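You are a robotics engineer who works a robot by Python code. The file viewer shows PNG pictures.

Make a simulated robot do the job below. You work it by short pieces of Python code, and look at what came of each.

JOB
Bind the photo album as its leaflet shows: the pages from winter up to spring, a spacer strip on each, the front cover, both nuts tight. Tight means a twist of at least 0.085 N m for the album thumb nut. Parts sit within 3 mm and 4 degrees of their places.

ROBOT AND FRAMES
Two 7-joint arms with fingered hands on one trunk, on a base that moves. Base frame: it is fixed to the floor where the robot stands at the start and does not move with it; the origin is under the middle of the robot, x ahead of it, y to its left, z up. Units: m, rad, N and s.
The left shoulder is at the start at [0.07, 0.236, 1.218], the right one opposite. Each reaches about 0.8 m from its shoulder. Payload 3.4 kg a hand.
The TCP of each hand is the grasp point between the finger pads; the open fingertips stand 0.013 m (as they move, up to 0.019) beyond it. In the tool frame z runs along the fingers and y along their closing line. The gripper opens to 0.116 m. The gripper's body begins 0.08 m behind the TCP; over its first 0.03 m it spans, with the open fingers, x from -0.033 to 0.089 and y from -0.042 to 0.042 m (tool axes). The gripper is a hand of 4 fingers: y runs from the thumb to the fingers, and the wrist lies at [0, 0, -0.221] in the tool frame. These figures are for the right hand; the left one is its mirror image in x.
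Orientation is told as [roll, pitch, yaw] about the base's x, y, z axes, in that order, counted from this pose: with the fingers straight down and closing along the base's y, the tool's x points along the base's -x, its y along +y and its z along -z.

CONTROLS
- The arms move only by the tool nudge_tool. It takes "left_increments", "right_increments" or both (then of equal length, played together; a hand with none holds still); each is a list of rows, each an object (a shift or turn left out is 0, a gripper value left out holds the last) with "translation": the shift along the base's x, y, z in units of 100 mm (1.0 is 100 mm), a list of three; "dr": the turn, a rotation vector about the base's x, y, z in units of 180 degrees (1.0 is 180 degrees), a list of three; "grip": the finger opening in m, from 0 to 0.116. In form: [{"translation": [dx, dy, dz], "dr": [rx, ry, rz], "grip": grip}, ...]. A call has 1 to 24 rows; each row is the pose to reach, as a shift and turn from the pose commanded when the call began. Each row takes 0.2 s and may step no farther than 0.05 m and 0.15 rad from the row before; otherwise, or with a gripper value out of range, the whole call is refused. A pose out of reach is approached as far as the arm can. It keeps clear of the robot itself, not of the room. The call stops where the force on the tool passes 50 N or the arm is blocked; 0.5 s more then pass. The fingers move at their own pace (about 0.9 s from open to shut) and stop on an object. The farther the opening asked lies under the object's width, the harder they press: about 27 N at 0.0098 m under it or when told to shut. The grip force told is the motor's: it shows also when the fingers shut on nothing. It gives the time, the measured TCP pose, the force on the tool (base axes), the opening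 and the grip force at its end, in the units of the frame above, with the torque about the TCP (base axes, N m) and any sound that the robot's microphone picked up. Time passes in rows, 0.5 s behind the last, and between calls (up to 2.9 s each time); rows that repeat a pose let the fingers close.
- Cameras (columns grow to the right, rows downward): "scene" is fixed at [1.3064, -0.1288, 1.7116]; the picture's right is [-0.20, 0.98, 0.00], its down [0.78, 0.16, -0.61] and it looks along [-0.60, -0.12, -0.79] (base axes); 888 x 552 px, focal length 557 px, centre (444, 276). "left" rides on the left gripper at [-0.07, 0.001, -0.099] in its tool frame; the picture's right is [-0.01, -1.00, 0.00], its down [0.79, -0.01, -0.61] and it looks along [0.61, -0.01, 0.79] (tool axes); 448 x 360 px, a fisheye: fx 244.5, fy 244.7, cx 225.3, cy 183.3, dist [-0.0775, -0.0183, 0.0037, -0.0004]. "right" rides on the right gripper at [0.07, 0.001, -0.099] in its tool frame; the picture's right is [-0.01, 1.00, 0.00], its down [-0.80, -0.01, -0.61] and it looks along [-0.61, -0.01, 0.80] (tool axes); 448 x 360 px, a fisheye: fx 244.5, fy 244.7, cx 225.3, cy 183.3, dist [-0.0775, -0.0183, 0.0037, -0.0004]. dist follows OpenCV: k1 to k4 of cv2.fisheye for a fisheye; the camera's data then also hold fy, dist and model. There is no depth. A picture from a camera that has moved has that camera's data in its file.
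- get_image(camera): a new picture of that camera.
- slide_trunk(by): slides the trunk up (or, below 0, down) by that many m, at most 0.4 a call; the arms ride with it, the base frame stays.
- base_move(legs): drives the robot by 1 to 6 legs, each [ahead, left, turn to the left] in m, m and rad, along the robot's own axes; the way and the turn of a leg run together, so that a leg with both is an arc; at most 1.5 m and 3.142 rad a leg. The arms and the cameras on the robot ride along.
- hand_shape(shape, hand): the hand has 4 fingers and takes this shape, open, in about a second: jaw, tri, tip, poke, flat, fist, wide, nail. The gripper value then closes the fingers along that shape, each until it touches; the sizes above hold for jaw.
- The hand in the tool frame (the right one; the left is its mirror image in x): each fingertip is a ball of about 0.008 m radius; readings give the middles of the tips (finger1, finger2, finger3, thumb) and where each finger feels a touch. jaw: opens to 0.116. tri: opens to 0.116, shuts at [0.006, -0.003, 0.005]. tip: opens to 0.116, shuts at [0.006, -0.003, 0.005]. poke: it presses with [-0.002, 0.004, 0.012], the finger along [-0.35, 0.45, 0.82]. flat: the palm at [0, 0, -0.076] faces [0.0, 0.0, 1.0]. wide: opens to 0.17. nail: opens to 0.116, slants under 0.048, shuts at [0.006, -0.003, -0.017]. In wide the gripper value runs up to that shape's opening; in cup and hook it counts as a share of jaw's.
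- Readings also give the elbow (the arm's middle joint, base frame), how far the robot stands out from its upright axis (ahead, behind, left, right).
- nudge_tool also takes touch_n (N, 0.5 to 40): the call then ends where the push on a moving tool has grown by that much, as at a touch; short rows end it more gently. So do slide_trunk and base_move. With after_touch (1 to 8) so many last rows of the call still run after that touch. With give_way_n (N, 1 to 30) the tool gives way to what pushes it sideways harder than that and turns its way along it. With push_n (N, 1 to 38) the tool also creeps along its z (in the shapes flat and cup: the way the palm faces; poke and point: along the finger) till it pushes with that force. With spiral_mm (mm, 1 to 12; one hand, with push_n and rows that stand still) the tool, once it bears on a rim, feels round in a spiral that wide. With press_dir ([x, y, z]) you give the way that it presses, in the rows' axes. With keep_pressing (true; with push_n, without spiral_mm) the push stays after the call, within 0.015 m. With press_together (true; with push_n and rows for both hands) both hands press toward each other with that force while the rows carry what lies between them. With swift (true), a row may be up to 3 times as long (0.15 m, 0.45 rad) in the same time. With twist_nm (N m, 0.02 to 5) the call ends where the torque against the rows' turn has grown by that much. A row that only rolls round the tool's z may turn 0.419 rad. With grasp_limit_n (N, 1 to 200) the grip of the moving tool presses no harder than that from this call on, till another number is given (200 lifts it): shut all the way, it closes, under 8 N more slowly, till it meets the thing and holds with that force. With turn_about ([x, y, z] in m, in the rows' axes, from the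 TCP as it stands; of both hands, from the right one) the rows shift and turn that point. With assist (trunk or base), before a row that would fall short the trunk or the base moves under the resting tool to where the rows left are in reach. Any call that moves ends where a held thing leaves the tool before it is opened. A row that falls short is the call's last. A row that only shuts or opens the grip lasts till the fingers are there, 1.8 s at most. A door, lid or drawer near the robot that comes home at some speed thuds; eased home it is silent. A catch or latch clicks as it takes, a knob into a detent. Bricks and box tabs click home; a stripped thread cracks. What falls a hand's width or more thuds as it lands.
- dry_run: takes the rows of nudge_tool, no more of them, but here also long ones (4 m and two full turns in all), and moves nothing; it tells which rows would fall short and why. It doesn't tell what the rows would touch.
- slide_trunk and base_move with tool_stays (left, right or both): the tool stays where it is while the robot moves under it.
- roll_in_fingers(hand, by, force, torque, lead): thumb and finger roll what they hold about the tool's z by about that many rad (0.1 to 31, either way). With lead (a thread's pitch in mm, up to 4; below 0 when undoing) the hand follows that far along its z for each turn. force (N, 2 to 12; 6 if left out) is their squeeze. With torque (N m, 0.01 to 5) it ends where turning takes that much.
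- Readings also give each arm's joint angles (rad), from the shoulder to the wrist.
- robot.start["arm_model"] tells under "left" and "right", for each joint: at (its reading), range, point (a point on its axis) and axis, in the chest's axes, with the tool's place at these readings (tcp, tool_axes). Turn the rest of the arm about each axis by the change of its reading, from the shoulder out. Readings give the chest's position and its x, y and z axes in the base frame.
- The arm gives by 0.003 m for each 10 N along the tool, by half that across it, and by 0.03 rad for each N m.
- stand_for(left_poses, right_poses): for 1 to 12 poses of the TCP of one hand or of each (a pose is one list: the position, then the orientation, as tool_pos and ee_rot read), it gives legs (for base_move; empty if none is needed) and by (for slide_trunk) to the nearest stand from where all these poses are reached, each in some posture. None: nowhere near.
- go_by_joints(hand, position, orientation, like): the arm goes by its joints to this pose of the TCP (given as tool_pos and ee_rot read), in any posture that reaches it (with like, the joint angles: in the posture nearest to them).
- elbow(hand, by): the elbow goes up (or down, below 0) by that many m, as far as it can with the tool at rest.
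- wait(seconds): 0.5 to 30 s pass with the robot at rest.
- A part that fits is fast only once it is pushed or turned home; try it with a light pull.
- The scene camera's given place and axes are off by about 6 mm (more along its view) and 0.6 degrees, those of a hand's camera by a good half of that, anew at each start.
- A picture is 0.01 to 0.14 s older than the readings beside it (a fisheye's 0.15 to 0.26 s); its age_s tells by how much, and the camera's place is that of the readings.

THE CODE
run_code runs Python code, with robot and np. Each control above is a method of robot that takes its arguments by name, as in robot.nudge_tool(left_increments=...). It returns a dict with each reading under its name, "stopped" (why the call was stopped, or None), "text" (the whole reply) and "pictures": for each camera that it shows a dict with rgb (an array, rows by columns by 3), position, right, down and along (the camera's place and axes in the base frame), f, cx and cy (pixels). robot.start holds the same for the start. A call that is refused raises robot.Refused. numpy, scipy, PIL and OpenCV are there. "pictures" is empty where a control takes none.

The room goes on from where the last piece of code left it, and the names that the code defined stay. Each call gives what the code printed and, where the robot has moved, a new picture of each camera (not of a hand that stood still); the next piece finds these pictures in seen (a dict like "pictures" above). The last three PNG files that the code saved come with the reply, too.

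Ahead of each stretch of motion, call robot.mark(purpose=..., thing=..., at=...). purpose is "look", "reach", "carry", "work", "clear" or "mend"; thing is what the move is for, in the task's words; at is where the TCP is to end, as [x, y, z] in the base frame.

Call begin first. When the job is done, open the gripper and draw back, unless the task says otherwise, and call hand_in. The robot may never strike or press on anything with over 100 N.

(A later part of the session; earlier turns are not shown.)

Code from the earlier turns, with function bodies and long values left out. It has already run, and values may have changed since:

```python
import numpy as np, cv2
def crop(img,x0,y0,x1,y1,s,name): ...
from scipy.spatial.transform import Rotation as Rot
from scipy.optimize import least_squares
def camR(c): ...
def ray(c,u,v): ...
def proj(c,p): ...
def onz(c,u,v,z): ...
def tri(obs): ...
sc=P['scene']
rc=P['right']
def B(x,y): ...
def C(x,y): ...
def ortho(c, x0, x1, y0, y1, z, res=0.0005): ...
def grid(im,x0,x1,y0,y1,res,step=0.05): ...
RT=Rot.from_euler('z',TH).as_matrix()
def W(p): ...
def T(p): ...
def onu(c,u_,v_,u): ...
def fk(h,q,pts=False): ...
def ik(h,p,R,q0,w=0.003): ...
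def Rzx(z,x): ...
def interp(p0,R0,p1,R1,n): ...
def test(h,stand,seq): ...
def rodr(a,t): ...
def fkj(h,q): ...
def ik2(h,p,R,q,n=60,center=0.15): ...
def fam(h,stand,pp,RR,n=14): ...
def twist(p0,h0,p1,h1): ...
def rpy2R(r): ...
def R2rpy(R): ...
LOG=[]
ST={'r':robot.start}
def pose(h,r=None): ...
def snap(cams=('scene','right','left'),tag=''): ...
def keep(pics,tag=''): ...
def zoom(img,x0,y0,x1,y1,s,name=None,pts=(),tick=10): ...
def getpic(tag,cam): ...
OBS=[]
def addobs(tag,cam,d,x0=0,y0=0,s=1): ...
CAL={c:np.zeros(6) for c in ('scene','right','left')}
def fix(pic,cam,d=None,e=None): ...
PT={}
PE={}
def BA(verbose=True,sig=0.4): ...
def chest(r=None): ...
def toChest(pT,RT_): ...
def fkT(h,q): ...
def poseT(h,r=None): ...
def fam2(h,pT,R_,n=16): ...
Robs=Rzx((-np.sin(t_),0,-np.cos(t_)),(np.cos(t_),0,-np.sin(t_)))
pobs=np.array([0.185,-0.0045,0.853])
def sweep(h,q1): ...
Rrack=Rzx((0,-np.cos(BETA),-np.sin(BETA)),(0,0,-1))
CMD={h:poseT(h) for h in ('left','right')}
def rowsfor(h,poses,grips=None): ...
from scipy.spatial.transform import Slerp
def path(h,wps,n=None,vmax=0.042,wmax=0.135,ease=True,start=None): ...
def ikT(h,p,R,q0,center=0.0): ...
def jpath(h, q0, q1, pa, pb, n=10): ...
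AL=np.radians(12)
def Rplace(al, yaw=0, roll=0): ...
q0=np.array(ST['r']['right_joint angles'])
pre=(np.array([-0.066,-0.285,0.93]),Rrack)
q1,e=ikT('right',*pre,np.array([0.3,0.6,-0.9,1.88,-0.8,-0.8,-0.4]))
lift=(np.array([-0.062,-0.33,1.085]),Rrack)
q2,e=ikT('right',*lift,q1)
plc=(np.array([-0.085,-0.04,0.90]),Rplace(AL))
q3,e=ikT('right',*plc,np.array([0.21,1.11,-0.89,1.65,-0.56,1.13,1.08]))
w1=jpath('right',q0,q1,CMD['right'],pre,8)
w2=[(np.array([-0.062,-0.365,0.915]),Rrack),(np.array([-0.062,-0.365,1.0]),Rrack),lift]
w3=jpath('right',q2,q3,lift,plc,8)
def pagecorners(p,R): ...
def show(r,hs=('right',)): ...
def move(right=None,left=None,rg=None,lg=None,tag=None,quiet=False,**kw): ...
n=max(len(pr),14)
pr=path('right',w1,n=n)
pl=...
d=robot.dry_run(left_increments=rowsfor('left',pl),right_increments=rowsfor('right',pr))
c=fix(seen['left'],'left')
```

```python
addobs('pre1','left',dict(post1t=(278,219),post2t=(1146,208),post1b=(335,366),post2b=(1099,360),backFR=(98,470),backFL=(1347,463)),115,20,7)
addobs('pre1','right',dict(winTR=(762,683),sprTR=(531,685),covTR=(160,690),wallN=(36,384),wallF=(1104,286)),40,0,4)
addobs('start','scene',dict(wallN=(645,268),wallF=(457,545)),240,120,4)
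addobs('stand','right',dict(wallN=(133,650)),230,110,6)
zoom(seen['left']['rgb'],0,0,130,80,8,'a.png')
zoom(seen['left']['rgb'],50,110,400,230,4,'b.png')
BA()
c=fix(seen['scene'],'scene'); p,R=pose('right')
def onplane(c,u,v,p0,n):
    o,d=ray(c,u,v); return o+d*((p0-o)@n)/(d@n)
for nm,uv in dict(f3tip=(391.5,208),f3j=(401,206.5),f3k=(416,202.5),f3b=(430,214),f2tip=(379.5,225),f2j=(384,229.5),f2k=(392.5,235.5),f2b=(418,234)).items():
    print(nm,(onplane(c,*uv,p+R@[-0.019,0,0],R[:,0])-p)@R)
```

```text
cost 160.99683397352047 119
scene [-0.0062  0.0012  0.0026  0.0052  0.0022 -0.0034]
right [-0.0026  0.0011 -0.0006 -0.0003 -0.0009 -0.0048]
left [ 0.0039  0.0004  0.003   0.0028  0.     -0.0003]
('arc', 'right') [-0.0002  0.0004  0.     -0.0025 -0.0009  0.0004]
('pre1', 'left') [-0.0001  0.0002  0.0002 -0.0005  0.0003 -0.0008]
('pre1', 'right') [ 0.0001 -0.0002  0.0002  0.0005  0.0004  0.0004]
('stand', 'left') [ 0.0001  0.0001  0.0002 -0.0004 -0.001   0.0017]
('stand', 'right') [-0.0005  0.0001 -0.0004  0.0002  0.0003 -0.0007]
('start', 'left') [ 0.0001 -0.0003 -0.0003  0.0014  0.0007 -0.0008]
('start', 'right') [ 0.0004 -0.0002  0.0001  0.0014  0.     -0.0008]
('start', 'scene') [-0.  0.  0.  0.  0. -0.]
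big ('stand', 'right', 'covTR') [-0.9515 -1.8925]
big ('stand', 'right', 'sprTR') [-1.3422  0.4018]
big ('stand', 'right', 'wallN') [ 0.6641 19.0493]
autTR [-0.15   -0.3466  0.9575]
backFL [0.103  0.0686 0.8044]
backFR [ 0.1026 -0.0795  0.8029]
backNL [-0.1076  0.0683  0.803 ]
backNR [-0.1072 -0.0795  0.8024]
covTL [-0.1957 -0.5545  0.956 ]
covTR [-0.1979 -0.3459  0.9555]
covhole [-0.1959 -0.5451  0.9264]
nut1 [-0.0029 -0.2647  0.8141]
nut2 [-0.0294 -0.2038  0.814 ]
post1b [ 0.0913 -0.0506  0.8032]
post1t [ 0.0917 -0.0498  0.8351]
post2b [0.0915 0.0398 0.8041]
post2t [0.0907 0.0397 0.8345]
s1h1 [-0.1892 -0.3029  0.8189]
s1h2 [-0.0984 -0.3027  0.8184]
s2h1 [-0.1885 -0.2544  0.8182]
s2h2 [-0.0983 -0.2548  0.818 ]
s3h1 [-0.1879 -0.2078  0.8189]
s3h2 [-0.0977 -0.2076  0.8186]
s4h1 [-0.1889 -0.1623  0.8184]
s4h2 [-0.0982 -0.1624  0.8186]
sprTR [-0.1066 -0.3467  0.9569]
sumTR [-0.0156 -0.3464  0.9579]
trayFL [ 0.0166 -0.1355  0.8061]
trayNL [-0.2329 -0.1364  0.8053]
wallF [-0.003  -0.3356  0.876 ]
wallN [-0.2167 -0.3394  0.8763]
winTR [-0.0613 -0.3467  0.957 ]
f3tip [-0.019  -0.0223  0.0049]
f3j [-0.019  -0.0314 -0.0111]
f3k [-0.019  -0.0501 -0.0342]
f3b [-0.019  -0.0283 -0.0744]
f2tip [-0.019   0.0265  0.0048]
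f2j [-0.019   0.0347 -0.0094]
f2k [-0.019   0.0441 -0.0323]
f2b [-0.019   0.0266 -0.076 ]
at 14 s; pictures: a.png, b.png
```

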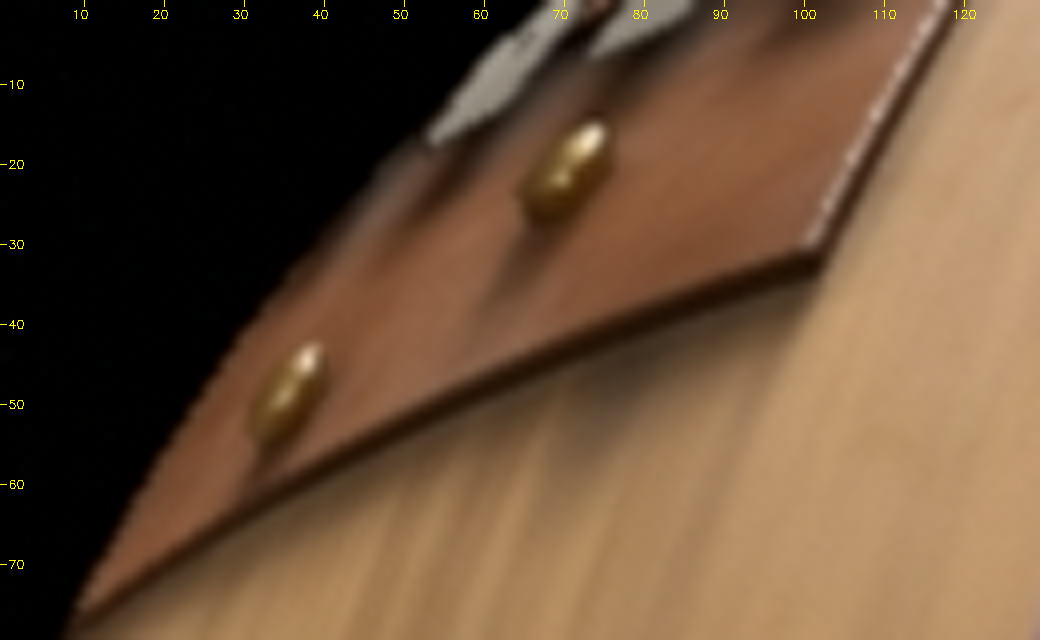

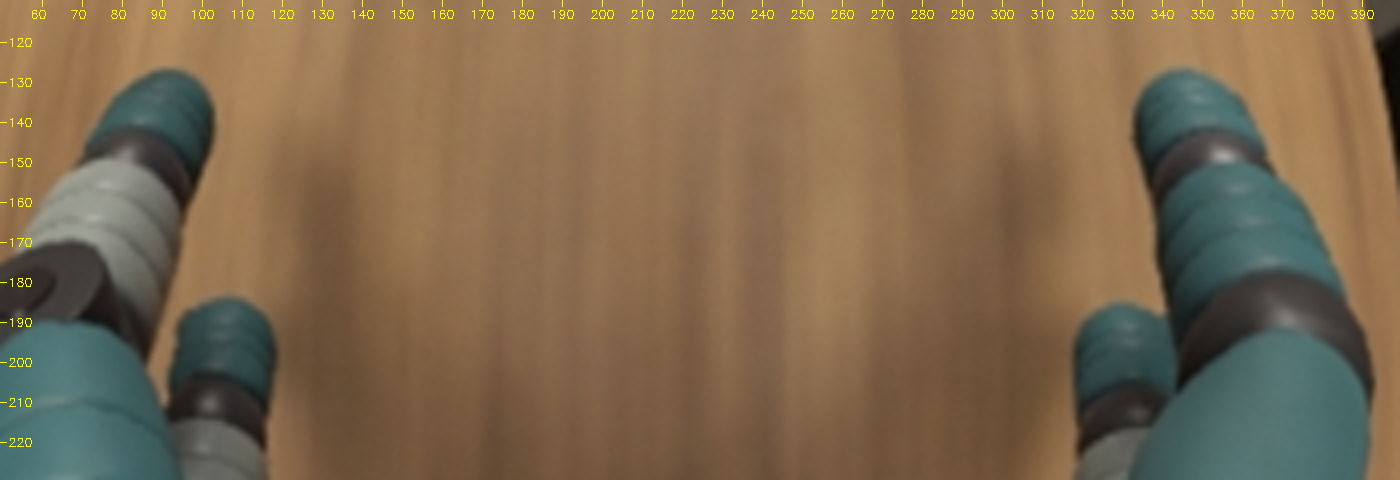

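```python
OBS[:]=[o for o in OBS if not(o[0]=='stand' and o[1]=='right' and o[2] in('wallN','covTR'))]
zoom(getpic('stand','right')['rgb'],50,110,400,230,4,'b.png')
def ball_outline(c,ctr,rad,n=72):
    d=ctr-np.array(c['position']); D=np.linalg.norm(d); d/=D; a=np.cross(d,[0.3,0.5,0.8]);a/=np.linalg.norm(a);b=np.cross(d,a)
    an=np.linspace(0,2*np.pi,n); s=rad/D
    return proj(c,np.array(c['position'])+d*np.sqrt(1-s*s)+s*(np.outer(np.cos(an),a)+np.outer(np.sin(an),b)))
def entry(tag,cam):
    for e in LOG:
        if e['tag']==tag and e['cam']==cam: return e
for tag,cam in (('pre1','left'),('pre1','right'),('stand','right')):
    e=entry(tag,cam); p,R=pose(cam,e['r']); c=fix(e['pic'],cam)
    print(tag,cam,'mount',(np.array(e['pic']['position'])-p)@R,(R.T@camR(e['pic'])).T.ravel())
    for t in e['r'][cam+'_fingertips']:
        o=ball_outline(c,p+R@np.array(t),0.008); print('  ',t,'top %.1f left %.1f right %.1f'%(o[:,1].min(),o[:,0].min(),o[:,0].max()))
```

```text
pre1 left mount [-0.0706 -0.0016 -0.0988] [-0.0096 -1.      0.0014  0.7954 -0.0085 -0.606   0.606  -0.0047  0.7955]
   [-0.0193, 0.066, 0.0051] top 125.4 left 76.7 right 103.5
   [0.0183, 0.0657, 0.0053] top 181.7 left 94.9 right 119.1
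   [0.0194, -0.0661, 0.0051] top 185.3 left 313.3 right 338.7
   [-0.0188, -0.066, 0.0049] top 126.6 left 328.1 right 356.8
pre1 right mount [ 0.0722  0.0038 -0.0972] [-0.009   1.     -0.0001 -0.7959 -0.0072 -0.6054 -0.6054 -0.0054  0.7959]
   [0.0189, 0.0231, 0.0051] top 123.8 left 255.7 right 288.6
   [-0.0191, 0.0233, 0.0051] top 186.1 left 251.7 right 279.6
   [-0.019, -0.0229, 0.0049] top 186.3 left 170.6 right 198.5
   [0.0192, -0.0242, 0.0053] top 123.6 left 157.9 right 190.5
stand right mount [ 0.0685  0.0018 -0.0968] [-0.0086  1.     -0.0008 -0.7959 -0.0073 -0.6054 -0.6054 -0.0046  0.7959]
   [0.0196, 0.0662, 0.0054] top 122.4 left 339.7 right 367.2
   [-0.0195, 0.0664, 0.0048] top 182.2 left 325.2 right 349.7
   [-0.0197, -0.066, 0.0055] top 182.3 left 106.5 right 131.2
   [0.0191, -0.0658, 0.0048] top 124.0 left 88.1 right 116.0
at 14 s; pictures: b.png
```

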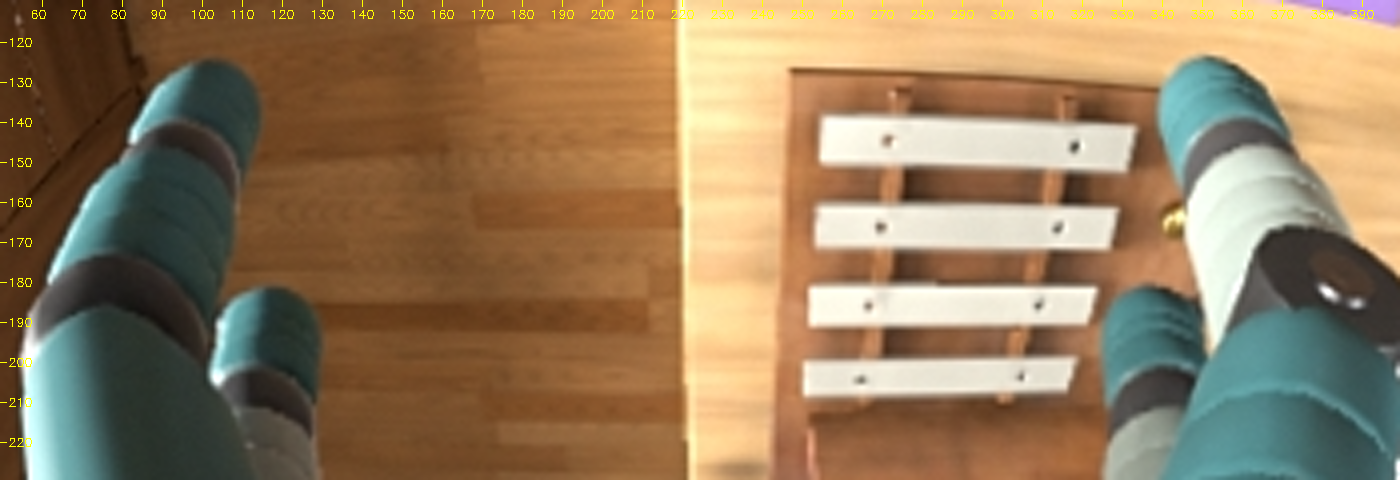

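```python
def mkmount(p,r_,d_,a_): return dict(position=np.array(p),right=np.array(r_),down=np.array(d_),along=np.array(a_),f=244.5,fy=244.7,cx=225.3,cy=183.3,dist=rc['dist'],model='fisheye')
MNT={'right':mkmount([0.07,0.001,-0.099],[-0.0088,1,-0.0005],[-0.7959,-0.0073,-0.6054],[-0.6054,-0.005,0.7959]),
     'left':mkmount([-0.07,0.001,-0.099],[-0.0096,-1,0.0014],[0.7954,-0.0085,-0.606],[0.606,-0.0047,0.7955])}
TIPOBS=[]
for tag,cam,vals in (('stand','right',[(123.3,338.8),(180.7,325),(181,129.7),(124,114.5)]),('pre1','right',[(118,260),(180.3,255),(181,198.5),(118,192.5)]),('pre1','left',[(126.7,103),(183.6,118.3),(185,318),(126.5,333)])):
    for t,v in zip(entry(tag,cam)['r'][cam+'_fingertips'],vals): TIPOBS.append((cam,np.array(t),v))
def tipres(cal):
    out=[]
    for cam,t,v in TIPOBS:
        o=ball_outline(fix(MNT[cam],cam,cal[cam]),t,0.008,120)
        out+= [o[:,1].min()-v[0],(o[:,0].min() if v[1]>225 else o[:,0].max())-v[1]]
    return np.array(out)
def BA(verbose=True,sig=0.4,psig=0.001):
    names=sorted({o[2] for o in OBS}); names=[n for n in names if len({(o[0],o[1]) for o in OBS if o[2]==n})>1]
    ob=[o for o in OBS if o[2] in names]; views=sorted({(o[0],o[1]) for o in ob})
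    for n in names:
        if n not in PT: PT[n]=tri([(getpic(o[0],o[1]),o[3],o[4]) for o in OBS if o[2]==n])[0]
    cams=['scene','right','left']
    vi={v:([names.index(o[2]) for o in ob if (o[0],o[1])==v],np.array([o[3:5] for o in ob if (o[0],o[1])==v])) for v in views}
    pics={v:getpic(*v) for v in views}
    x0=np.r_[np.concatenate([CAL[c] for c in cams]),np.concatenate([PE.get(v,np.zeros(6)) for v in views]),np.concatenate([PT[n] for n in names])]
    cache={}
    def f(x):
        cal=x[:18].reshape(3,6); pe=x[18:18+6*len(views)].reshape(-1,6); pts=x[18+6*len(views):].reshape(-1,3); res=[]
        for i,v in enumerate(views):
            c=fix(pics[v],v[1],cal[cams.index(v[1])],pe[i]); res.append(((proj(c,pts[vi[v][0]])-vi[v][1])/sig).ravel())
        res.append(cal[0]/np.r_[.005,.005,.008,.008,.008,.008]); res.append((cal[1:]/np.r_[.003,.003,.003,.005,.005,.005]).ravel())
        for i,v in enumerate(views): res.append(pe[i]/(1e-5 if v[1]=='scene' else np.r_[psig,psig,psig,.002,.002,.002]))
        k=cal[1:].tobytes()
        if k not in cache: cache[k]=tipres(dict(zip(cams,cal)))/1.0
        res.append(cache[k])
        return np.concatenate(res)
    s=least_squares(f,x0,loss='soft_l1',f_scale=2,x_scale=0.003,max_nfev=25); x=s.x
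    for i,c in enumerate(cams): CAL[c]=x[6*i:6*i+6].copy()
    for i,v in enumerate(views): PE[v]=x[18+6*i:24+6*i].copy()
    for i,n in enumerate(names): PT[n]=x[18+6*len(views)+3*i:][:3].copy()
    if verbose:
        print('cost',s.cost,len(ob)); print('tips',tipres(CAL).round(1))
        for c in cams: print(c,CAL[c])
        for v in views: print(v,PE[v])
        for o in ob:
            e=proj(fix(pics[o[:2]],o[1],e=PE[o[:2]]),PT[o[2]])-o[3:5]
            if np.linalg.norm(e)>1.0: print('big',o[:3],e)
        for n in names: print(n,T(PT[n]))
BA()
def toolfromcam(pic,cam):
    m=MNT[cam]; R=camR(pic)@camR(m).T; return T(np.array(pic['position'])-R@m['position']),RT.T@R
for h in('right','left'):
    print(h,toolfromcam(seen[h],h)[0],CMD[h][0],poseT(h)[0],fkT(h,ST['r'][h+'_joint angles'])[0])
    print(robot.get_image(camera=h)['pictures'][h]['position'],seen[h]['position'],ST['r']['pictures'].keys())
```

```text
cost 70.06580062976526 117
tips [-0.8 -0.1  1.6 -0.7  0.8  1.  -0.2  1.1 -0.6 -1.1  1.  -0.6  0.4  1.8 -1.2  0.2 -1.4  0.5 -0.6  1.2  1.5 -0.6  0.5  0. ]
scene [-0.0042  0.0022  0.007   0.0055  0.0008 -0.0037]
right [-0.0009  0.001   0.0017  0.0002 -0.0029 -0.0074]
left [ 0.0049 -0.0008  0.0056  0.004   0.0004  0.0003]
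('arc', 'right') [-0.0006  0.001   0.0001 -0.0018 -0.0009  0.0005]
('pre1', 'left') [-0.001   0.0004  0.     -0.0004 -0.0003 -0.0012]
('pre1', 'right') [-0.0008 -0.0008 -0.0005  0.0005 -0.0005  0.0004]
('stand', 'left') [-0.0002  0.0004  0.0001 -0.0004 -0.0011  0.0006]
('stand', 'right') [-0.0008 -0.0002 -0.001   0.0006  0.0004 -0.0011]
('start', 'left') [-0.0002 -0.0008 -0.0008  0.0015  0.0006 -0.0012]
('start', 'right') [ 0.0006 -0.0003  0.0002  0.0014 -0.0005 -0.0008]
('start', 'scene') [-0.  0.  0.  0.  0. -0.]
big ('stand', 'right', 'sprTR') [-1.1159  0.3686]
autTR [-0.1495 -0.3453  0.9564]
backFL [0.1019 0.0684 0.8027]
backFR [ 0.1016 -0.0793  0.8014]
backNL [-0.1079  0.0678  0.8017]
backNR [-0.1074 -0.0796  0.8013]
covTL [-0.1948 -0.5528  0.9552]
covTR [-0.1965 -0.3446  0.9545]
covhole [-0.1951 -0.5434  0.9257]
nut1 [-0.0032 -0.2639  0.8131]
nut2 [-0.0298 -0.2032  0.813 ]
post1b [ 0.0903 -0.0504  0.8017]
post1t [ 0.0908 -0.0496  0.8335]
post2b [0.0905 0.0396 0.8025]
post2t [0.0897 0.0395 0.8328]
s1h1 [-0.1888 -0.3021  0.8181]
s1h2 [-0.0983 -0.3018  0.8175]
s2h1 [-0.1882 -0.2538  0.8174]
s2h2 [-0.0983 -0.2541  0.817 ]
s3h1 [-0.1876 -0.2074  0.818 ]
s3h2 [-0.0978 -0.2071  0.8177]
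s4h1 [-0.1887 -0.1621  0.8175]
s4h2 [-0.0984 -0.162   0.8176]
sprTR [-0.1058 -0.3453  0.9557]
sumTR [-0.0155 -0.345   0.9569]
trayFL [ 0.0159 -0.1352  0.8049]
trayNL [-0.2326 -0.1364  0.8044]
wallF [-0.0038 -0.3347  0.876 ]
wallN [-0.2139 -0.3382  0.8771]
winTR [-0.0611 -0.3454  0.9557]
right [-0.0622 -0.285   0.9283] [-0.066 -0.285  0.93 ] [-0.065  -0.2835  0.9307] [-0.0618 -0.2824  0.9318]
[ 0.6351 -0.2744  0.8729] [ 0.6351 -0.2744  0.8729] dict_keys([])
left [ 0.1855 -0.0012  0.8533] [ 0.185  -0.0045  0.853 ] [ 0.1861 -0.0038  0.853 ] [ 0.187  -0.0011  0.8536]
[ 0.9324 -0.1618  0.9731] [ 0.9324 -0.1618  0.9731] dict_keys([])
at 14 s; pictures: none, as the robot has not moved
```

```python
def mcam(h,img=None):
    c=fix(MNT[h],h); c['rgb']=img; return c
def tool_on(h,u,v,axis,val):
    o,d=ray(mcam(h),u,v); return o+d*(val-o[axis])/d[axis]
print(tool_on('right',231.5,140,2,0.07),tool_on('right',231.7,90,2,0.07),tool_on('right',229.7,168,2,0.056))
dy=tool_on('right',231.5,140,2,0.07)[1]
g=np.array([-0.066+dy,-0.3625,0.914]); print(g)
robot.mark(purpose='reach',thing='winter page',at=W(g).tolist())
ps=path('right',[((g[0],-0.325,0.919),Rrack),(g,Rrack)],vmax=0.025)
r=move(right=ps,rg=[0.014]*len(ps))
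```

```text
[-0.0179  0.0034  0.07  ] [0.0226 0.0033 0.07  ] [-0.0346  0.002   0.056 ]
[-0.0626 -0.3625  0.914 ]
t 16.0 stopped None
right pos [-0.0604 -0.3595  0.9142] err mm [2.2 3.  0.2] rot err [ 0.0031 -0.0047  0.0031] F [-0.2 -0.1 -0.9] M [0.008 0.012 0.01 ] w 0.0149 gf 0.2 
   q [0.661, 0.52, -1.189, 1.47, -0.744, -0.859, 0.157] elbow [-0.273  0.063  1.028] chest z 1.2187
  * right joints allow a turn about the tool's z of [3.665, -4.014]
at 16 s; pictures: scene, right
```

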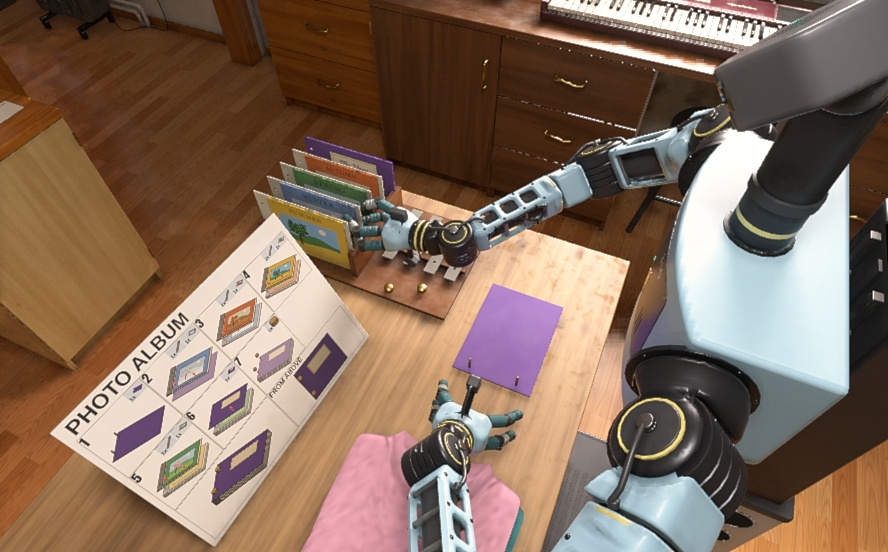

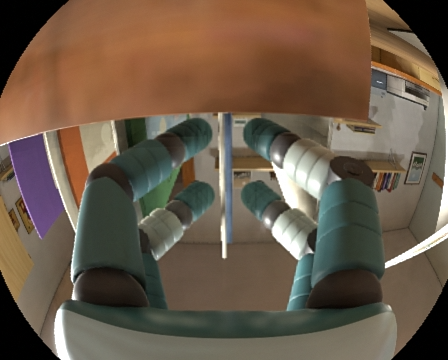

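```python
keep({k:seen[k] for k in('scene','right')},'in1')
zoom(seen['scene']['rgb'],320,180,440,280,10,'a.png')
zoom(seen['right']['rgb'],120,90,340,280,6,'b.png')
print(toolfromcam(seen['right'],'right')[0])
print(tool_on('right',224,258,2,-0.017),tool_on('right',226,150,2,-0.004))
```

```text
[-0.0591 -0.3611  0.9125]
[-0.0474 -0.0017 -0.017 ] [ 0.0149 -0.0004 -0.004 ]
at 16 s; pictures: a.png, b.png
```

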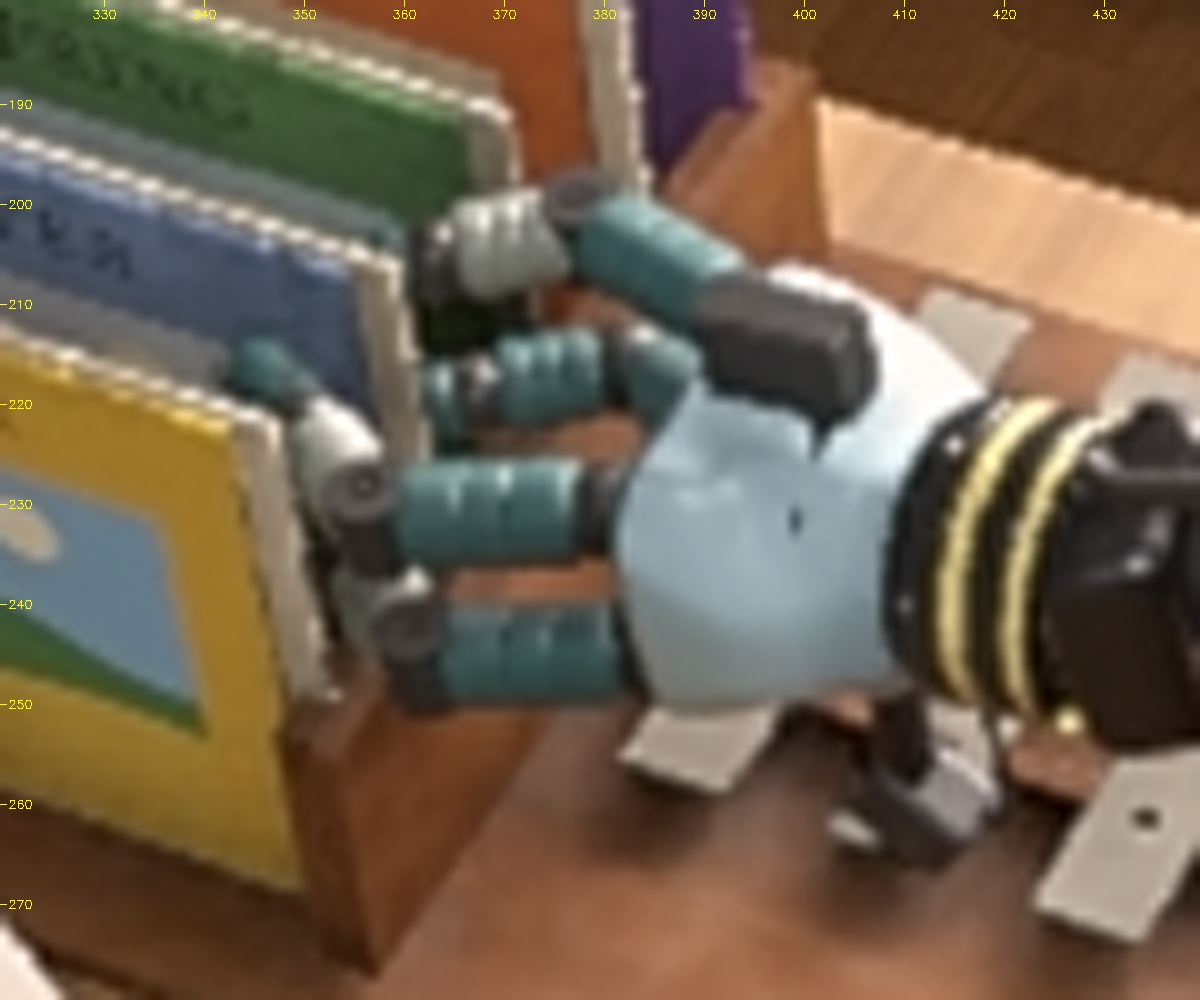

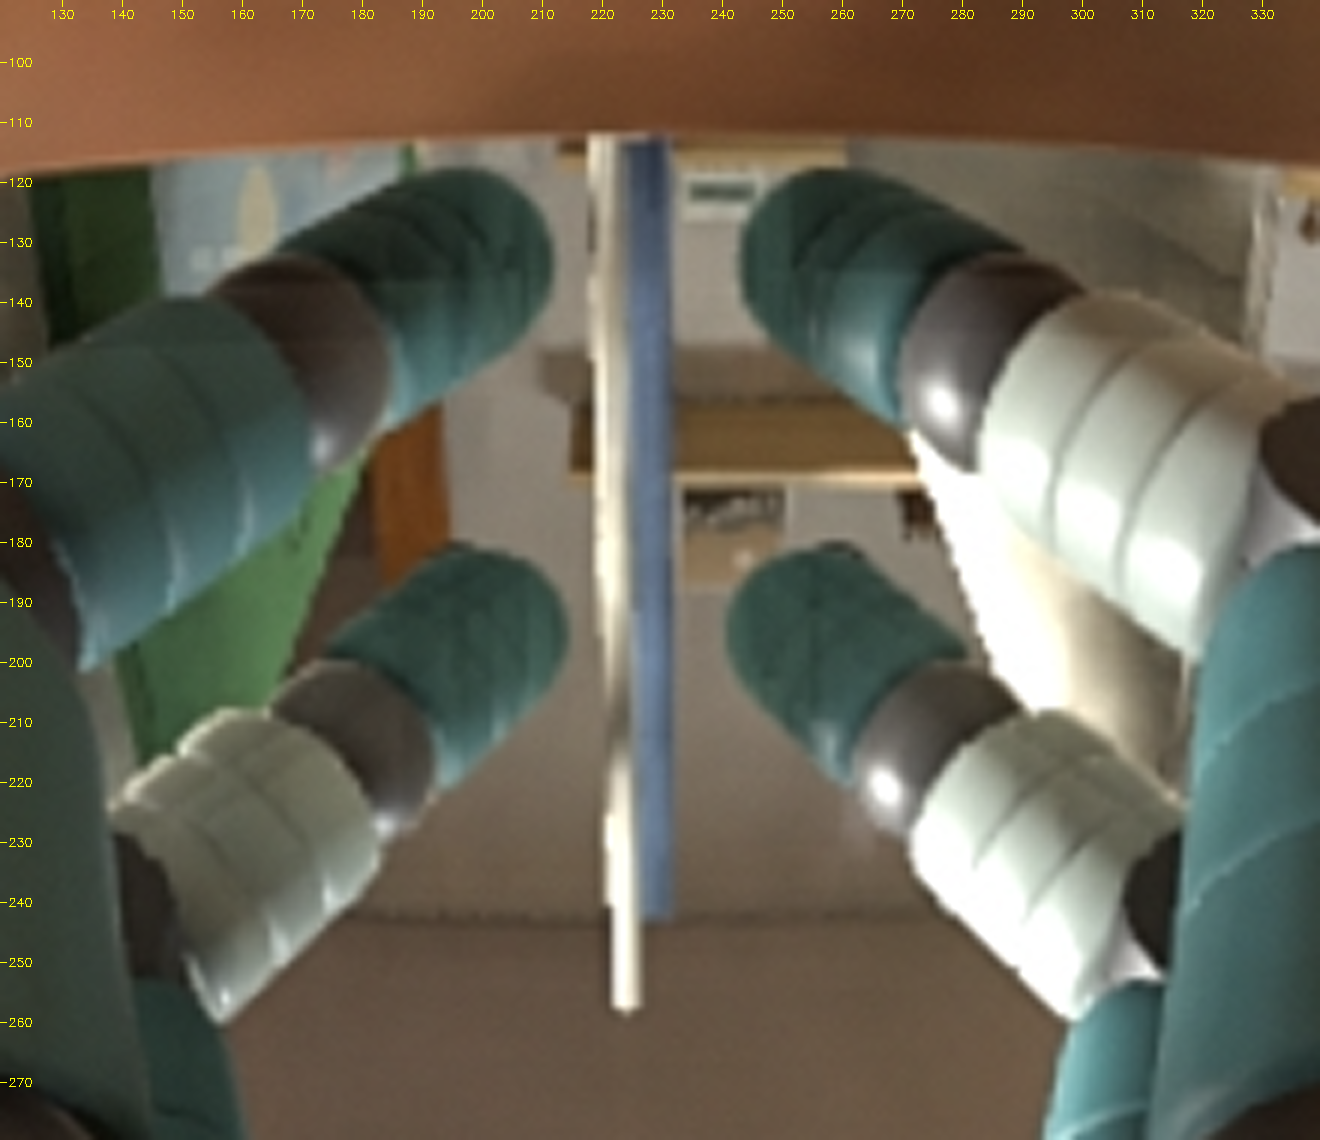

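```python
g=CMD['right'][0]+[-0.0008,0,0]
r=move(right=[(g,Rrack)]*3,rg=[0.0]*3)
print(r['right_fingertips'])
keep(snap(('right',),'tmp') and {},'')
G0=seen_g=LOG[-1]['pic']
robot.mark(purpose='carry',thing='winter page',at=W((-0.085,-0.04,0.87)).tolist())
ps=path('right',[(g+[0,0,0.04],Rrack),(g+[0,0,0.085],Rrack),(g+[0,0.02,0.135],Rrack),(g+[0,0.06,0.17],Rrack)],vmax=0.025)
r=move(right=ps)
print(r['right_fingertips'])
```

```text
t 17.2 stopped None
right pos [-0.0619 -0.3628  0.915 ] err mm [ 1.5 -0.3  1. ] rot err [ 0.0011 -0.0027  0.0013] F [-0.2  0.5  0. ] M [0.002 0.082 0.02 ] w 0.0011 gf 26.7 
   q [0.661, 0.524, -1.187, 1.47, -0.742, -0.857, 0.155] elbow [-0.272  0.066  1.026] chest z 1.218
  * left_mean force [0.26, 0.0, 0.32]
  * right_mean force [-0.21, -0.33, 0.15]
  * right_touch [[0.0192, 0.0033, 0.004], [-0.0182, 0.0022, 0.0041], [-0.0193, -0.0021, 0.0041], [0.0199, -0.0022, 0.0033]]
  * right joints allow a turn about the tool's z of [3.665, -4.014]
[[0.0194, 0.0087, 0.004], [-0.0193, 0.0079, 0.0038], [-0.0194, -0.007, 0.0042], [0.0194, -0.0073, 0.0039]]
t 19.6 stopped None
right pos [-0.0627 -0.3016  1.0833] err mm [ 0.6  0.9 -0.7] rot err [ 0.0051 -0.004   0.0022] F [-0.5 -0.2 -1.7] M [ 0.058 -0.028  0.02 ] w 0.0015 gf 26.6 
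   q [0.784, 0.754, -1.072, 2.103, -0.29, -1.194, -0.257] elbow [-0.331  0.065  1.073] chest z 1.2176
  * right_touch [[0.0184, 0.0039, 0.0046], [-0.0188, 0.0042, 0.0041], [-0.0183, -0.0016, 0.004], [0.0192, -0.002, 0.0038]]
  * right joints allow a turn about the tool's z of [3.316, -3.84]
[[0.0194, 0.0087, 0.004], [-0.0193, 0.0079, 0.0038], [-0.0194, -0.007, 0.0042], [0.0193, -0.0059, 0.0033]]
at 20 s; pictures: scene, right
```

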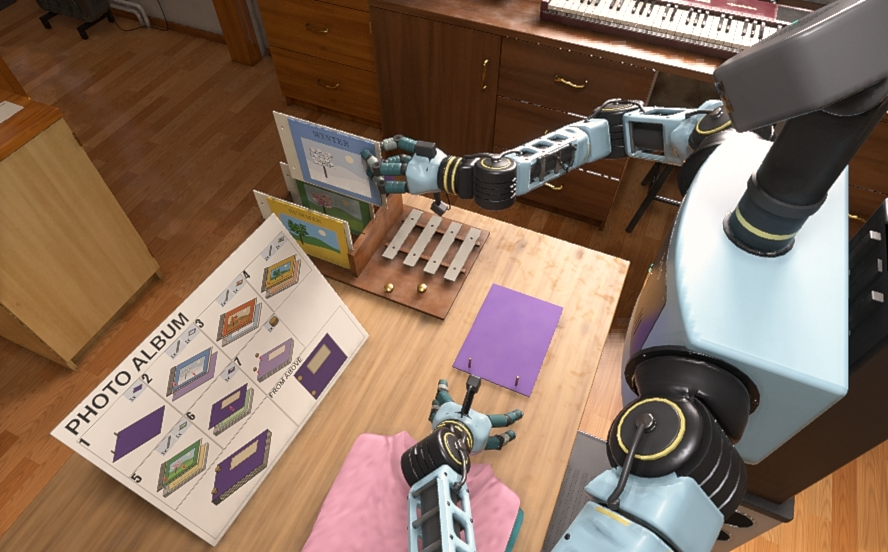

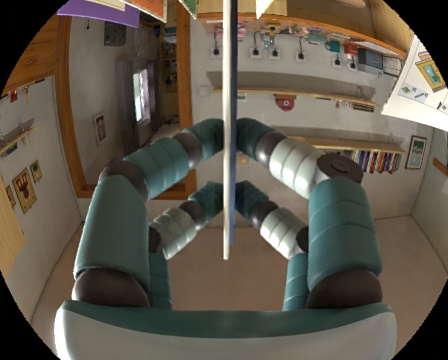

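```python
keep({k:seen[k] for k in('scene','right')},'lift1')
c=fix(sc,'scene'); la=onz(c,368.5,335.5,0.80); lb=onz(c,215,546,0.80); ln=(lb-la)/np.linalg.norm(lb-la)
lt=onplane(c,274,212.5,la,ln); print('leaflet',T(la),T(lb),T(lt),np.linalg.norm(lt-la))
LEAF=np.array([T(la+(lt-la)*a+(lb-la)*b) for a in np.linspace(0,1,25) for b in np.linspace(0,1,25)])
def boxpts(u0,u1,v0,v1,z0,z1,st=0.012):
    return np.array(np.meshgrid(*[np.linspace(a,b,max(2,int((b-a)/st)+1)) for a,b in((u0,u1),(v0,v1),(z0,z1))])).reshape(3,-1).T
from scipy.spatial import cKDTree
def lefthandpts():
    p,R=CMD['left']; return p+np.vstack([boxpts(-0.033,0.033,-0.078,0.078,-0.12,0.013),boxpts(-0.09,0,-0.015,0.015,-0.125,-0.08),boxpts(-0.05,0.05,-0.05,0.05,-0.27,-0.12)])@R.T
OBST={'leaf':cKDTree(LEAF),'rack':cKDTree(boxpts(-0.2,-0.012,-0.556,-0.345,0.87,0.957)),'wall':cKDTree(boxpts(-0.215,0.0,-0.35,-0.335,0.80,0.877)),'left':cKDTree(lefthandpts())}
Rpage_r=Rzx((0,-1,0),(0,0,-1))
PAGE=boxpts(0,0,-0.194,0.017,-0.106,0.044)@Rrack   # in the tool frame
def check(ps,pts=PAGE):
    for p,R in ps:
        X=p+pts@R.T; print(p.round(3),'minz %.3f'%X[:,2].min(),{k:round(float(t.query(X)[0].min()),3) for k,t in OBST.items()})
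def carrypath(pend,n=12,bulge=(0,0.02,0.05)):
    qa=np.array(ST['r']['right_joint angles']); qb,e=ikT('right',*pend,np.array([0.27,1.15,-0.88,1.69,-0.56,1.17,1.17]))
    w=jpath('right',qa,qb,CMD['right'],pend,n)
    return [(p+np.array(bulge)*np.sin(np.pi*(i+1)/n),R) for i,(p,R) in enumerate(w)]
AL=np.radians(8)
pend=(np.array([-0.093,-0.036,0.895]),Rplace(AL))
w=carrypath(pend); check(w)
ps=path('right',w); print(len(ps))
print(robot.dry_run(right_increments=rowsfor('right',ps))['text'])
```

```text
leaflet [ 0.1063 -0.2506  0.8   ] [ 0.5236 -0.2811  0.8   ] [ 0.0955 -0.3992  1.0593] 0.299069366672074
[-0.051 -0.304  1.083] minz 0.977 {'leaf': 0.132, 'rack': 0.021, 'wall': 0.101, 'left': 0.304}
[-0.04  -0.301  1.078] minz 0.974 {'leaf': 0.102, 'rack': 0.019, 'wall': 0.098, 'left': 0.286}
[-0.03  -0.292  1.071] minz 0.969 {'leaf': 0.07, 'rack': 0.035, 'wall': 0.095, 'left': 0.264}
[-0.023 -0.279  1.059] minz 0.962 {'leaf': 0.036, 'rack': 0.06, 'wall': 0.098, 'left': 0.238}
[-0.017 -0.26   1.044] minz 0.951 {'leaf': 0.003, 'rack': 0.08, 'wall': 0.109, 'left': 0.209}
[-0.015 -0.238  1.025] minz 0.934 {'leaf': 0.002, 'rack': 0.094, 'wall': 0.129, 'left': 0.181}
[-0.017 -0.211  1.003] minz 0.916 {'leaf': 0.016, 'rack': 0.099, 'wall': 0.143, 'left': 0.147}
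[-0.023 -0.18   0.98 ] minz 0.897 {'leaf': 0.038, 'rack': 0.106, 'wall': 0.146, 'left': 0.103}
[-0.033 -0.147  0.956] minz 0.881 {'leaf': 0.066, 'rack': 0.132, 'wall': 0.146, 'left': 0.05}
[-0.048 -0.111  0.932] minz 0.870 {'leaf': 0.099, 'rack': 0.172, 'wall': 0.168, 'left': 0.003}
[-0.068 -0.074  0.912] minz 0.865 {'leaf': 0.137, 'rack': 0.216, 'wall': 0.206, 'left': 0.018}
[-0.093 -0.036  0.895] minz 0.868 {'leaf': 0.184, 'rack': 0.265, 'wall': 0.255, 'left': 0.053}
18
every row is in reach
right fingertips at the last pose, as now bent (base frame): [[0.643, -0.11, 0.903], [0.64, -0.148, 0.903], [0.638, -0.147, 0.888], [0.641, -0.11, 0.889]]
at 20 s; pictures: scene
```

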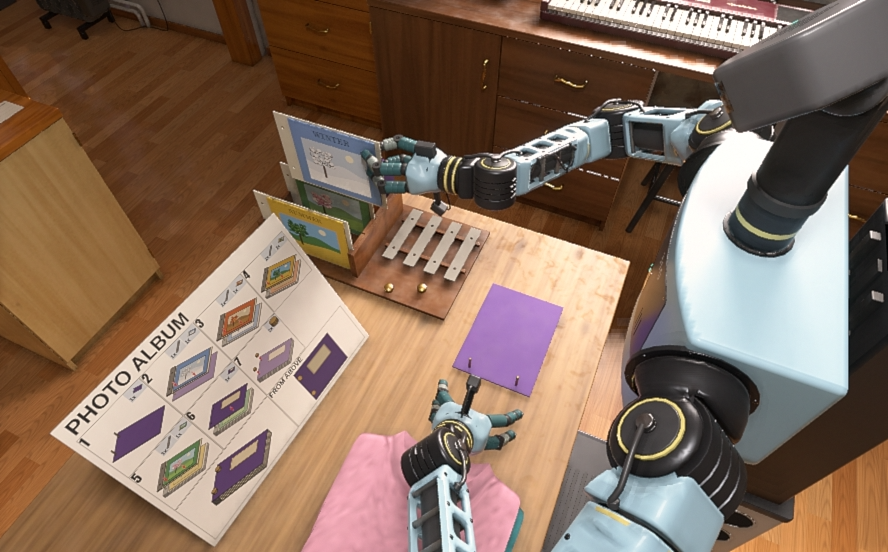

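```python
def carrypath(pend,n=12,dq=np.zeros(7),qend=np.array([0.27,1.15,-0.88,1.69,-0.56,1.17,1.17]),qa=None,pa=None):
    qa=np.array(ST['r']['right_joint angles']) if qa is None else qa; pa=pa or CMD['right']
    qb,e=ikT('right',*pend,qend); A=fkT('right',qa);Bq=fkT('right',qb); out=[]
    dpa,dRa=pa[0]-A[0],Rot.from_matrix(pa[1]@A[1].T).as_rotvec()
    for s in np.arange(1,n+1)/n:
        p,R,_=fkT('right',qa+(qb-qa)*s+dq*np.sin(np.pi*s)); out.append((p+dpa*(1-s),Rot.from_rotvec(dRa*(1-s)).as_matrix()@R))
    return out
def cost(dq,pend=pend):
    w=carrypath(pend,12,dq); c=0
    for i,(p,R) in enumerate(w[:-1]):
        X=p+PAGE[::3]@R.T
        for k,m in (('leaf',0.055),('left',0.045),('rack',0.03 if i>1 else 0.015),('wall',0.04)): c+=max(0,m-OBST[k].query(X)[0].min())**2*1e4
        c+=max(0,0.875-X[:,2].min())**2*1e4
    return c+np.sum(dq**2)*2
from scipy.optimize import minimize
m=minimize(lambda x:cost(np.r_[x,0,0,0]),np.zeros(4),method='Nelder-Mead',options=dict(initial_simplex=np.vstack([np.zeros(4),np.eye(4)*0.15]),maxfev=150))
DQ=np.r_[m.x,0,0,0]; print(DQ,m.fun)
w=carrypath(pend,12,DQ); check(w)
ps=path('right',w); print(len(ps))
print(robot.dry_run(right_increments=rowsfor('right',ps))['text'])
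```

```text
[0.1559 0.1726 0.4239 0.0315 0.     0.     0.    ] 0.4803096122887568
[-0.093 -0.329  1.138] minz 1.032 {'leaf': 0.175, 'rack': 0.077, 'wall': 0.155, 'left': 0.375}
[-0.121 -0.342  1.192] minz 1.087 {'leaf': 0.195, 'rack': 0.13, 'wall': 0.21, 'left': 0.43}
[-0.142 -0.345  1.236] minz 1.134 {'leaf': 0.222, 'rack': 0.177, 'wall': 0.258, 'left': 0.47}
[-0.155 -0.341  1.265] minz 1.165 {'leaf': 0.24, 'rack': 0.208, 'wall': 0.288, 'left': 0.49}
[-0.158 -0.334  1.272] minz 1.173 {'leaf': 0.239, 'rack': 0.216, 'wall': 0.296, 'left': 0.485}
[-0.152 -0.324  1.256] minz 1.157 {'leaf': 0.211, 'rack': 0.201, 'wall': 0.28, 'left': 0.46}
[-0.142 -0.311  1.217] minz 1.118 {'leaf': 0.149, 'rack': 0.169, 'wall': 0.245, 'left': 0.417}
[-0.128 -0.289  1.158] minz 1.064 {'leaf': 0.057, 'rack': 0.127, 'wall': 0.202, 'left': 0.356}
[-0.113 -0.253  1.086] minz 1.004 {'leaf': 0.056, 'rack': 0.1, 'wall': 0.151, 'left': 0.265}
[-0.101 -0.197  1.011] minz 0.935 {'leaf': 0.068, 'rack': 0.092, 'wall': 0.148, 'left': 0.141}
[-0.093 -0.123  0.944] minz 0.883 {'leaf': 0.104, 'rack': 0.157, 'wall': 0.157, 'left': 0.044}
[-0.093 -0.036  0.895] minz 0.868 {'leaf': 0.184, 'rack': 0.265, 'wall': 0.255, 'left': 0.053}
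22
every row is in reach
right fingertips at the last pose, as now bent (base frame): [[0.643, -0.11, 0.903], [0.64, -0.148, 0.903], [0.638, -0.147, 0.888], [0.641, -0.11, 0.889]]
at 20 s; pictures: scene
```

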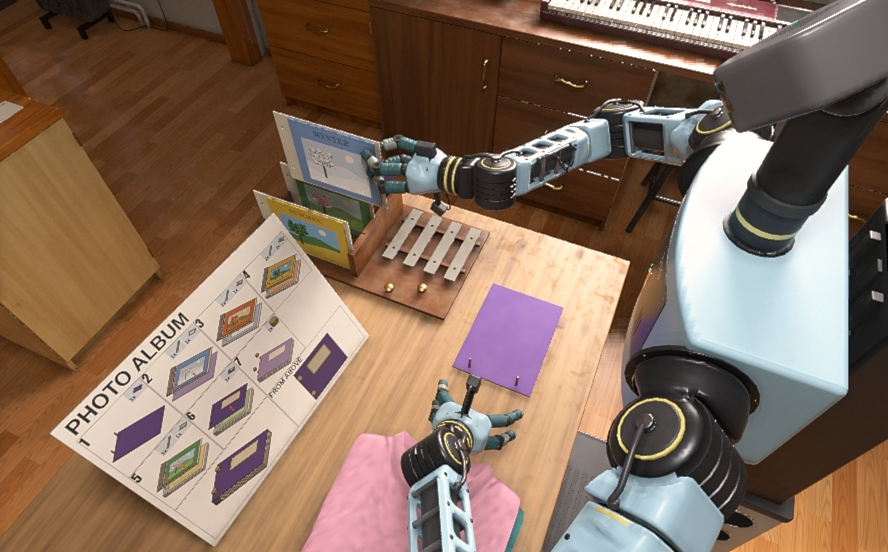

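```python
def fastcarry(qa,qb,dq,n):
    o,Rc=chest(); out=[]
    for s in np.arange(0,n+1)/n:
        p,R,_,_=fkj('right',qa+(qb-qa)*s+dq[:7]*np.sin(np.pi*s)+dq[7:]*np.sin(2*np.pi*s)); out.append((T(o+Rc@p),RT.T@Rc@R))
    return out
def optcarry(qa,pa,pend,qend=np.array([0.27,1.15,-0.88,1.69,-0.56,1.17,1.17]),x0=None,n=14):
    qb,e=ikT('right',*pend,qend); A=fkT('right',qa); dpa,dRa=pa[0]-A[0],Rot.from_matrix(pa[1]@A[1].T).as_rotvec()
    PG=PAGE[::2]
    def res(dq):
        w=fastcarry(qa,qb,dq,n); r=[]
        for i,(p,R) in enumerate(w[1:-1]):
            X=p+PG@R.T
            for k,m in (('leaf',0.06),('left',0.05),('rack',0.035 if i>1 else 0.02),('wall',0.04)): r.append(100*max(0,m-OBST[k].query(X)[0].min()))
            r.append(100*max(0,0.872+0.004*(n-2-i)-X[:,2].min()))
        Pp=np.array([p for p,_ in w]); r+=list(20*np.diff(Pp,axis=0).ravel())
        RR=Rot.from_matrix(np.array([R for _,R in w])); r+=list(3*(RR[1:]*RR[:-1].inv()).as_rotvec().ravel())
        return np.r_[r,0.7*dq]
    s=least_squares(res,np.zeros(14) if x0 is None else x0,diff_step=None,max_nfev=25)
    w=fastcarry(qa,qb,s.x,n)
    return [(p+dpa*(1-i/n),Rot.from_rotvec(dRa*(1-i/n)).as_matrix()@R) for i,(p,R) in enumerate(w)][1:],s.x
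w,DQ=optcarry(np.array(ST['r']['right_joint angles']),CMD['right'],pend); print(DQ); check(w)
ps=path('right',w); print(len(ps))
print(robot.dry_run(right_increments=rowsfor('right',ps))['text'])
RspA=Rzx((0,0,-1),(-1,0,0)); RslA=Rzx((0,0,-1),(0,-1,0))
print(robot.dry_run(right_increments=rowsfor('right',w+[(np.array([-0.12,-0.036,0.865]),Rplace(AL)),(np.array([-0.143,-0.162,0.90]),RspA),(np.array([0.09,0,0.86]),RslA)]))['text'])
```

```text
[-0.8354  0.2595  0.8313  0.4035  0.1014 -0.0981 -0.0193  0.2839 -0.0469 -0.2859  0.0258 -0.0505 -0.0402  0.0354]
[-0.059 -0.288  1.085] minz 0.979 {'leaf': 0.138, 'rack': 0.024, 'wall': 0.104, 'left': 0.297}
[-0.059 -0.273  1.085] minz 0.982 {'leaf': 0.114, 'rack': 0.029, 'wall': 0.108, 'left': 0.28}
[-0.063 -0.257  1.082] minz 0.982 {'leaf': 0.094, 'rack': 0.033, 'wall': 0.111, 'left': 0.265}
[-0.074 -0.241  1.075] minz 0.978 {'leaf': 0.082, 'rack': 0.034, 'wall': 0.109, 'left': 0.254}
[-0.087 -0.226  1.062] minz 0.970 {'leaf': 0.074, 'rack': 0.032, 'wall': 0.1, 'left': 0.247}
[-0.101 -0.211  1.046] minz 0.958 {'leaf': 0.066, 'rack': 0.032, 'wall': 0.086, 'left': 0.243}
[-0.112 -0.194  1.029] minz 0.939 {'leaf': 0.059, 'rack': 0.033, 'wall': 0.074, 'left': 0.232}
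[-0.12  -0.176  1.01 ] minz 0.918 {'leaf': 0.06, 'rack': 0.038, 'wall': 0.081, 'left': 0.211}
[-0.126 -0.157  0.992] minz 0.901 {'leaf': 0.076, 'rack': 0.046, 'wall': 0.094, 'left': 0.179}
[-0.13  -0.137  0.973] minz 0.888 {'leaf': 0.101, 'rack': 0.058, 'wall': 0.103, 'left': 0.137}
[-0.13  -0.116  0.953] minz 0.880 {'leaf': 0.113, 'rack': 0.095, 'wall': 0.108, 'left': 0.092}
[-0.121 -0.091  0.933] minz 0.875 {'leaf': 0.116, 'rack': 0.146, 'wall': 0.14, 'left': 0.062}
[-0.106 -0.065  0.913] minz 0.872 {'leaf': 0.138, 'rack': 0.209, 'wall': 0.197, 'left': 0.05}
[-0.093 -0.036  0.895] minz 0.868 {'leaf': 0.184, 'rack': 0.265, 'wall': 0.255, 'left': 0.053}
18
every row is in reach
right fingertips at the last pose, as now bent (base frame): [[0.643, -0.11, 0.903], [0.64, -0.148, 0.903], [0.638, -0.147, 0.888], [0.641, -0.11, 0.889]]
right hand would fall short: row 17 (row 17: joint 5, 7 at its end (1 is at the shoulder); short by 0.197 m and 3.386 rad; another posture of the arm reaches the last pose; with assist the robot looks for a place from which the rows are in reach)
right fingertips at the last pose, as now bent (base frame): [[0.811, -0.15, 0.857], [0.819, -0.113, 0.857], [0.834, -0.116, 0.857], [0.825, -0.153, 0.857]]
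at 20 s; pictures: scene
```

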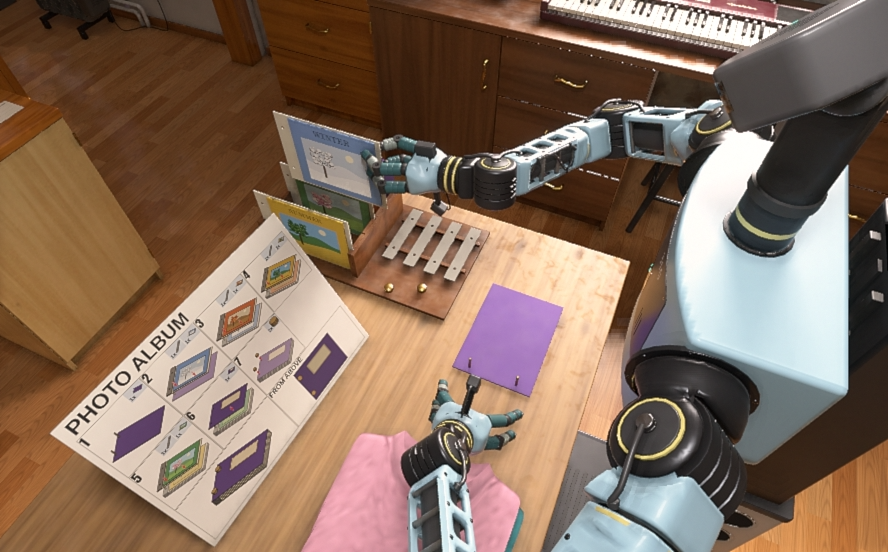

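```python
RslB=Rzx((0,0,-1),(0,1,0))
d=robot.dry_run(right_increments=rowsfor('right',w+[(np.array([-0.12,-0.036,0.865]),Rplace(AL)),(np.array([-0.143,-0.162,0.90]),RspA),(np.array([-0.143,-0.162,0.82]),RspA),(np.array([-0.143,-0.162,0.87]),RspA),(np.array([0.09,0,0.87]),RslB),(np.array([0.09,0,0.82]),RslB)])); print(d['text'])
ps=path('right',w,vmax=0.036,wmax=0.115); print(len(ps))
if 'every row is in reach' in d['text']:
    r=move(right=ps); print(r['right_fingertips'])
```

```text
every row is in reach
right fingertips at the last pose, as now bent (base frame): [[0.835, -0.117, 0.817], [0.827, -0.154, 0.817], [0.812, -0.15, 0.817], [0.821, -0.114, 0.817]]
21
t 24.6 stopped None
right pos [-0.0922 -0.0357  0.8953] err mm [0.8 0.3 0.3] rot err [-0.0033 -0.0009 -0.0058] F [ 0.1 -0.1 -1.2] M [-0.042  0.052  0.02 ] w 0.0015 gf 26.7 
   q [0.005, 1.009, -0.522, 1.635, -0.698, 1.316, 1.215] elbow [-0.385  0.201  1.059] chest z 1.2168
  * right_touch [[0.019, 0.0029, 0.0039], [-0.0189, 0.0028, 0.0044], [-0.0193, -0.0025, 0.0036], [0.0193, -0.0017, 0.0039]]
  * right joints allow a turn about the tool's z of [1.92, -4.538]
[[0.0194, 0.0087, 0.004], [-0.0193, 0.0079, 0.0038], [-0.0194, -0.007, 0.0042], [0.0193, -0.0059, 0.0033]]
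at 25 s; pictures: scene, right
```

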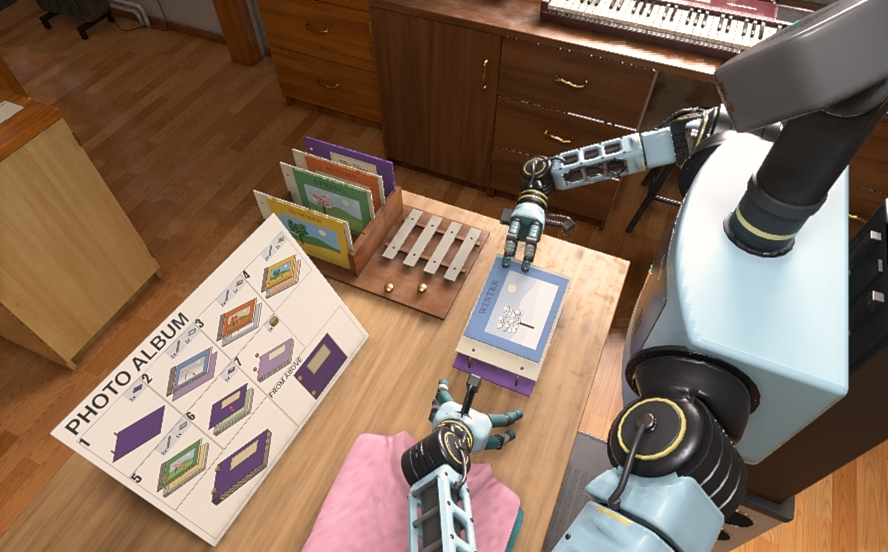

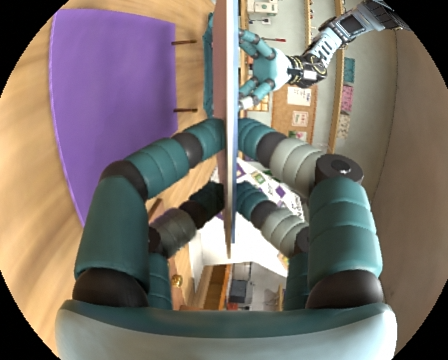

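```python
I=snap(tag='hov1')
zoom(I['left']['rgb'],90,0,350,110,6,'a.png')
zoom(I['right']['rgb'],150,0,280,150,7,'b.png')
zoom(I['scene']['rgb'],440,240,590,410,7,'c.png')
print(I['left']['position'],getpic('pre1','left')['position'],I['left']['along'],getpic('pre1','left')['along'])
```

```text
[ 0.9317 -0.1615  0.975 ] [ 0.9324 -0.1618  0.9731] [-0.1152  0.029  -0.993 ] [-0.1161  0.029  -0.9928]
at 25 s; pictures: a.png, b.png, c.png
```

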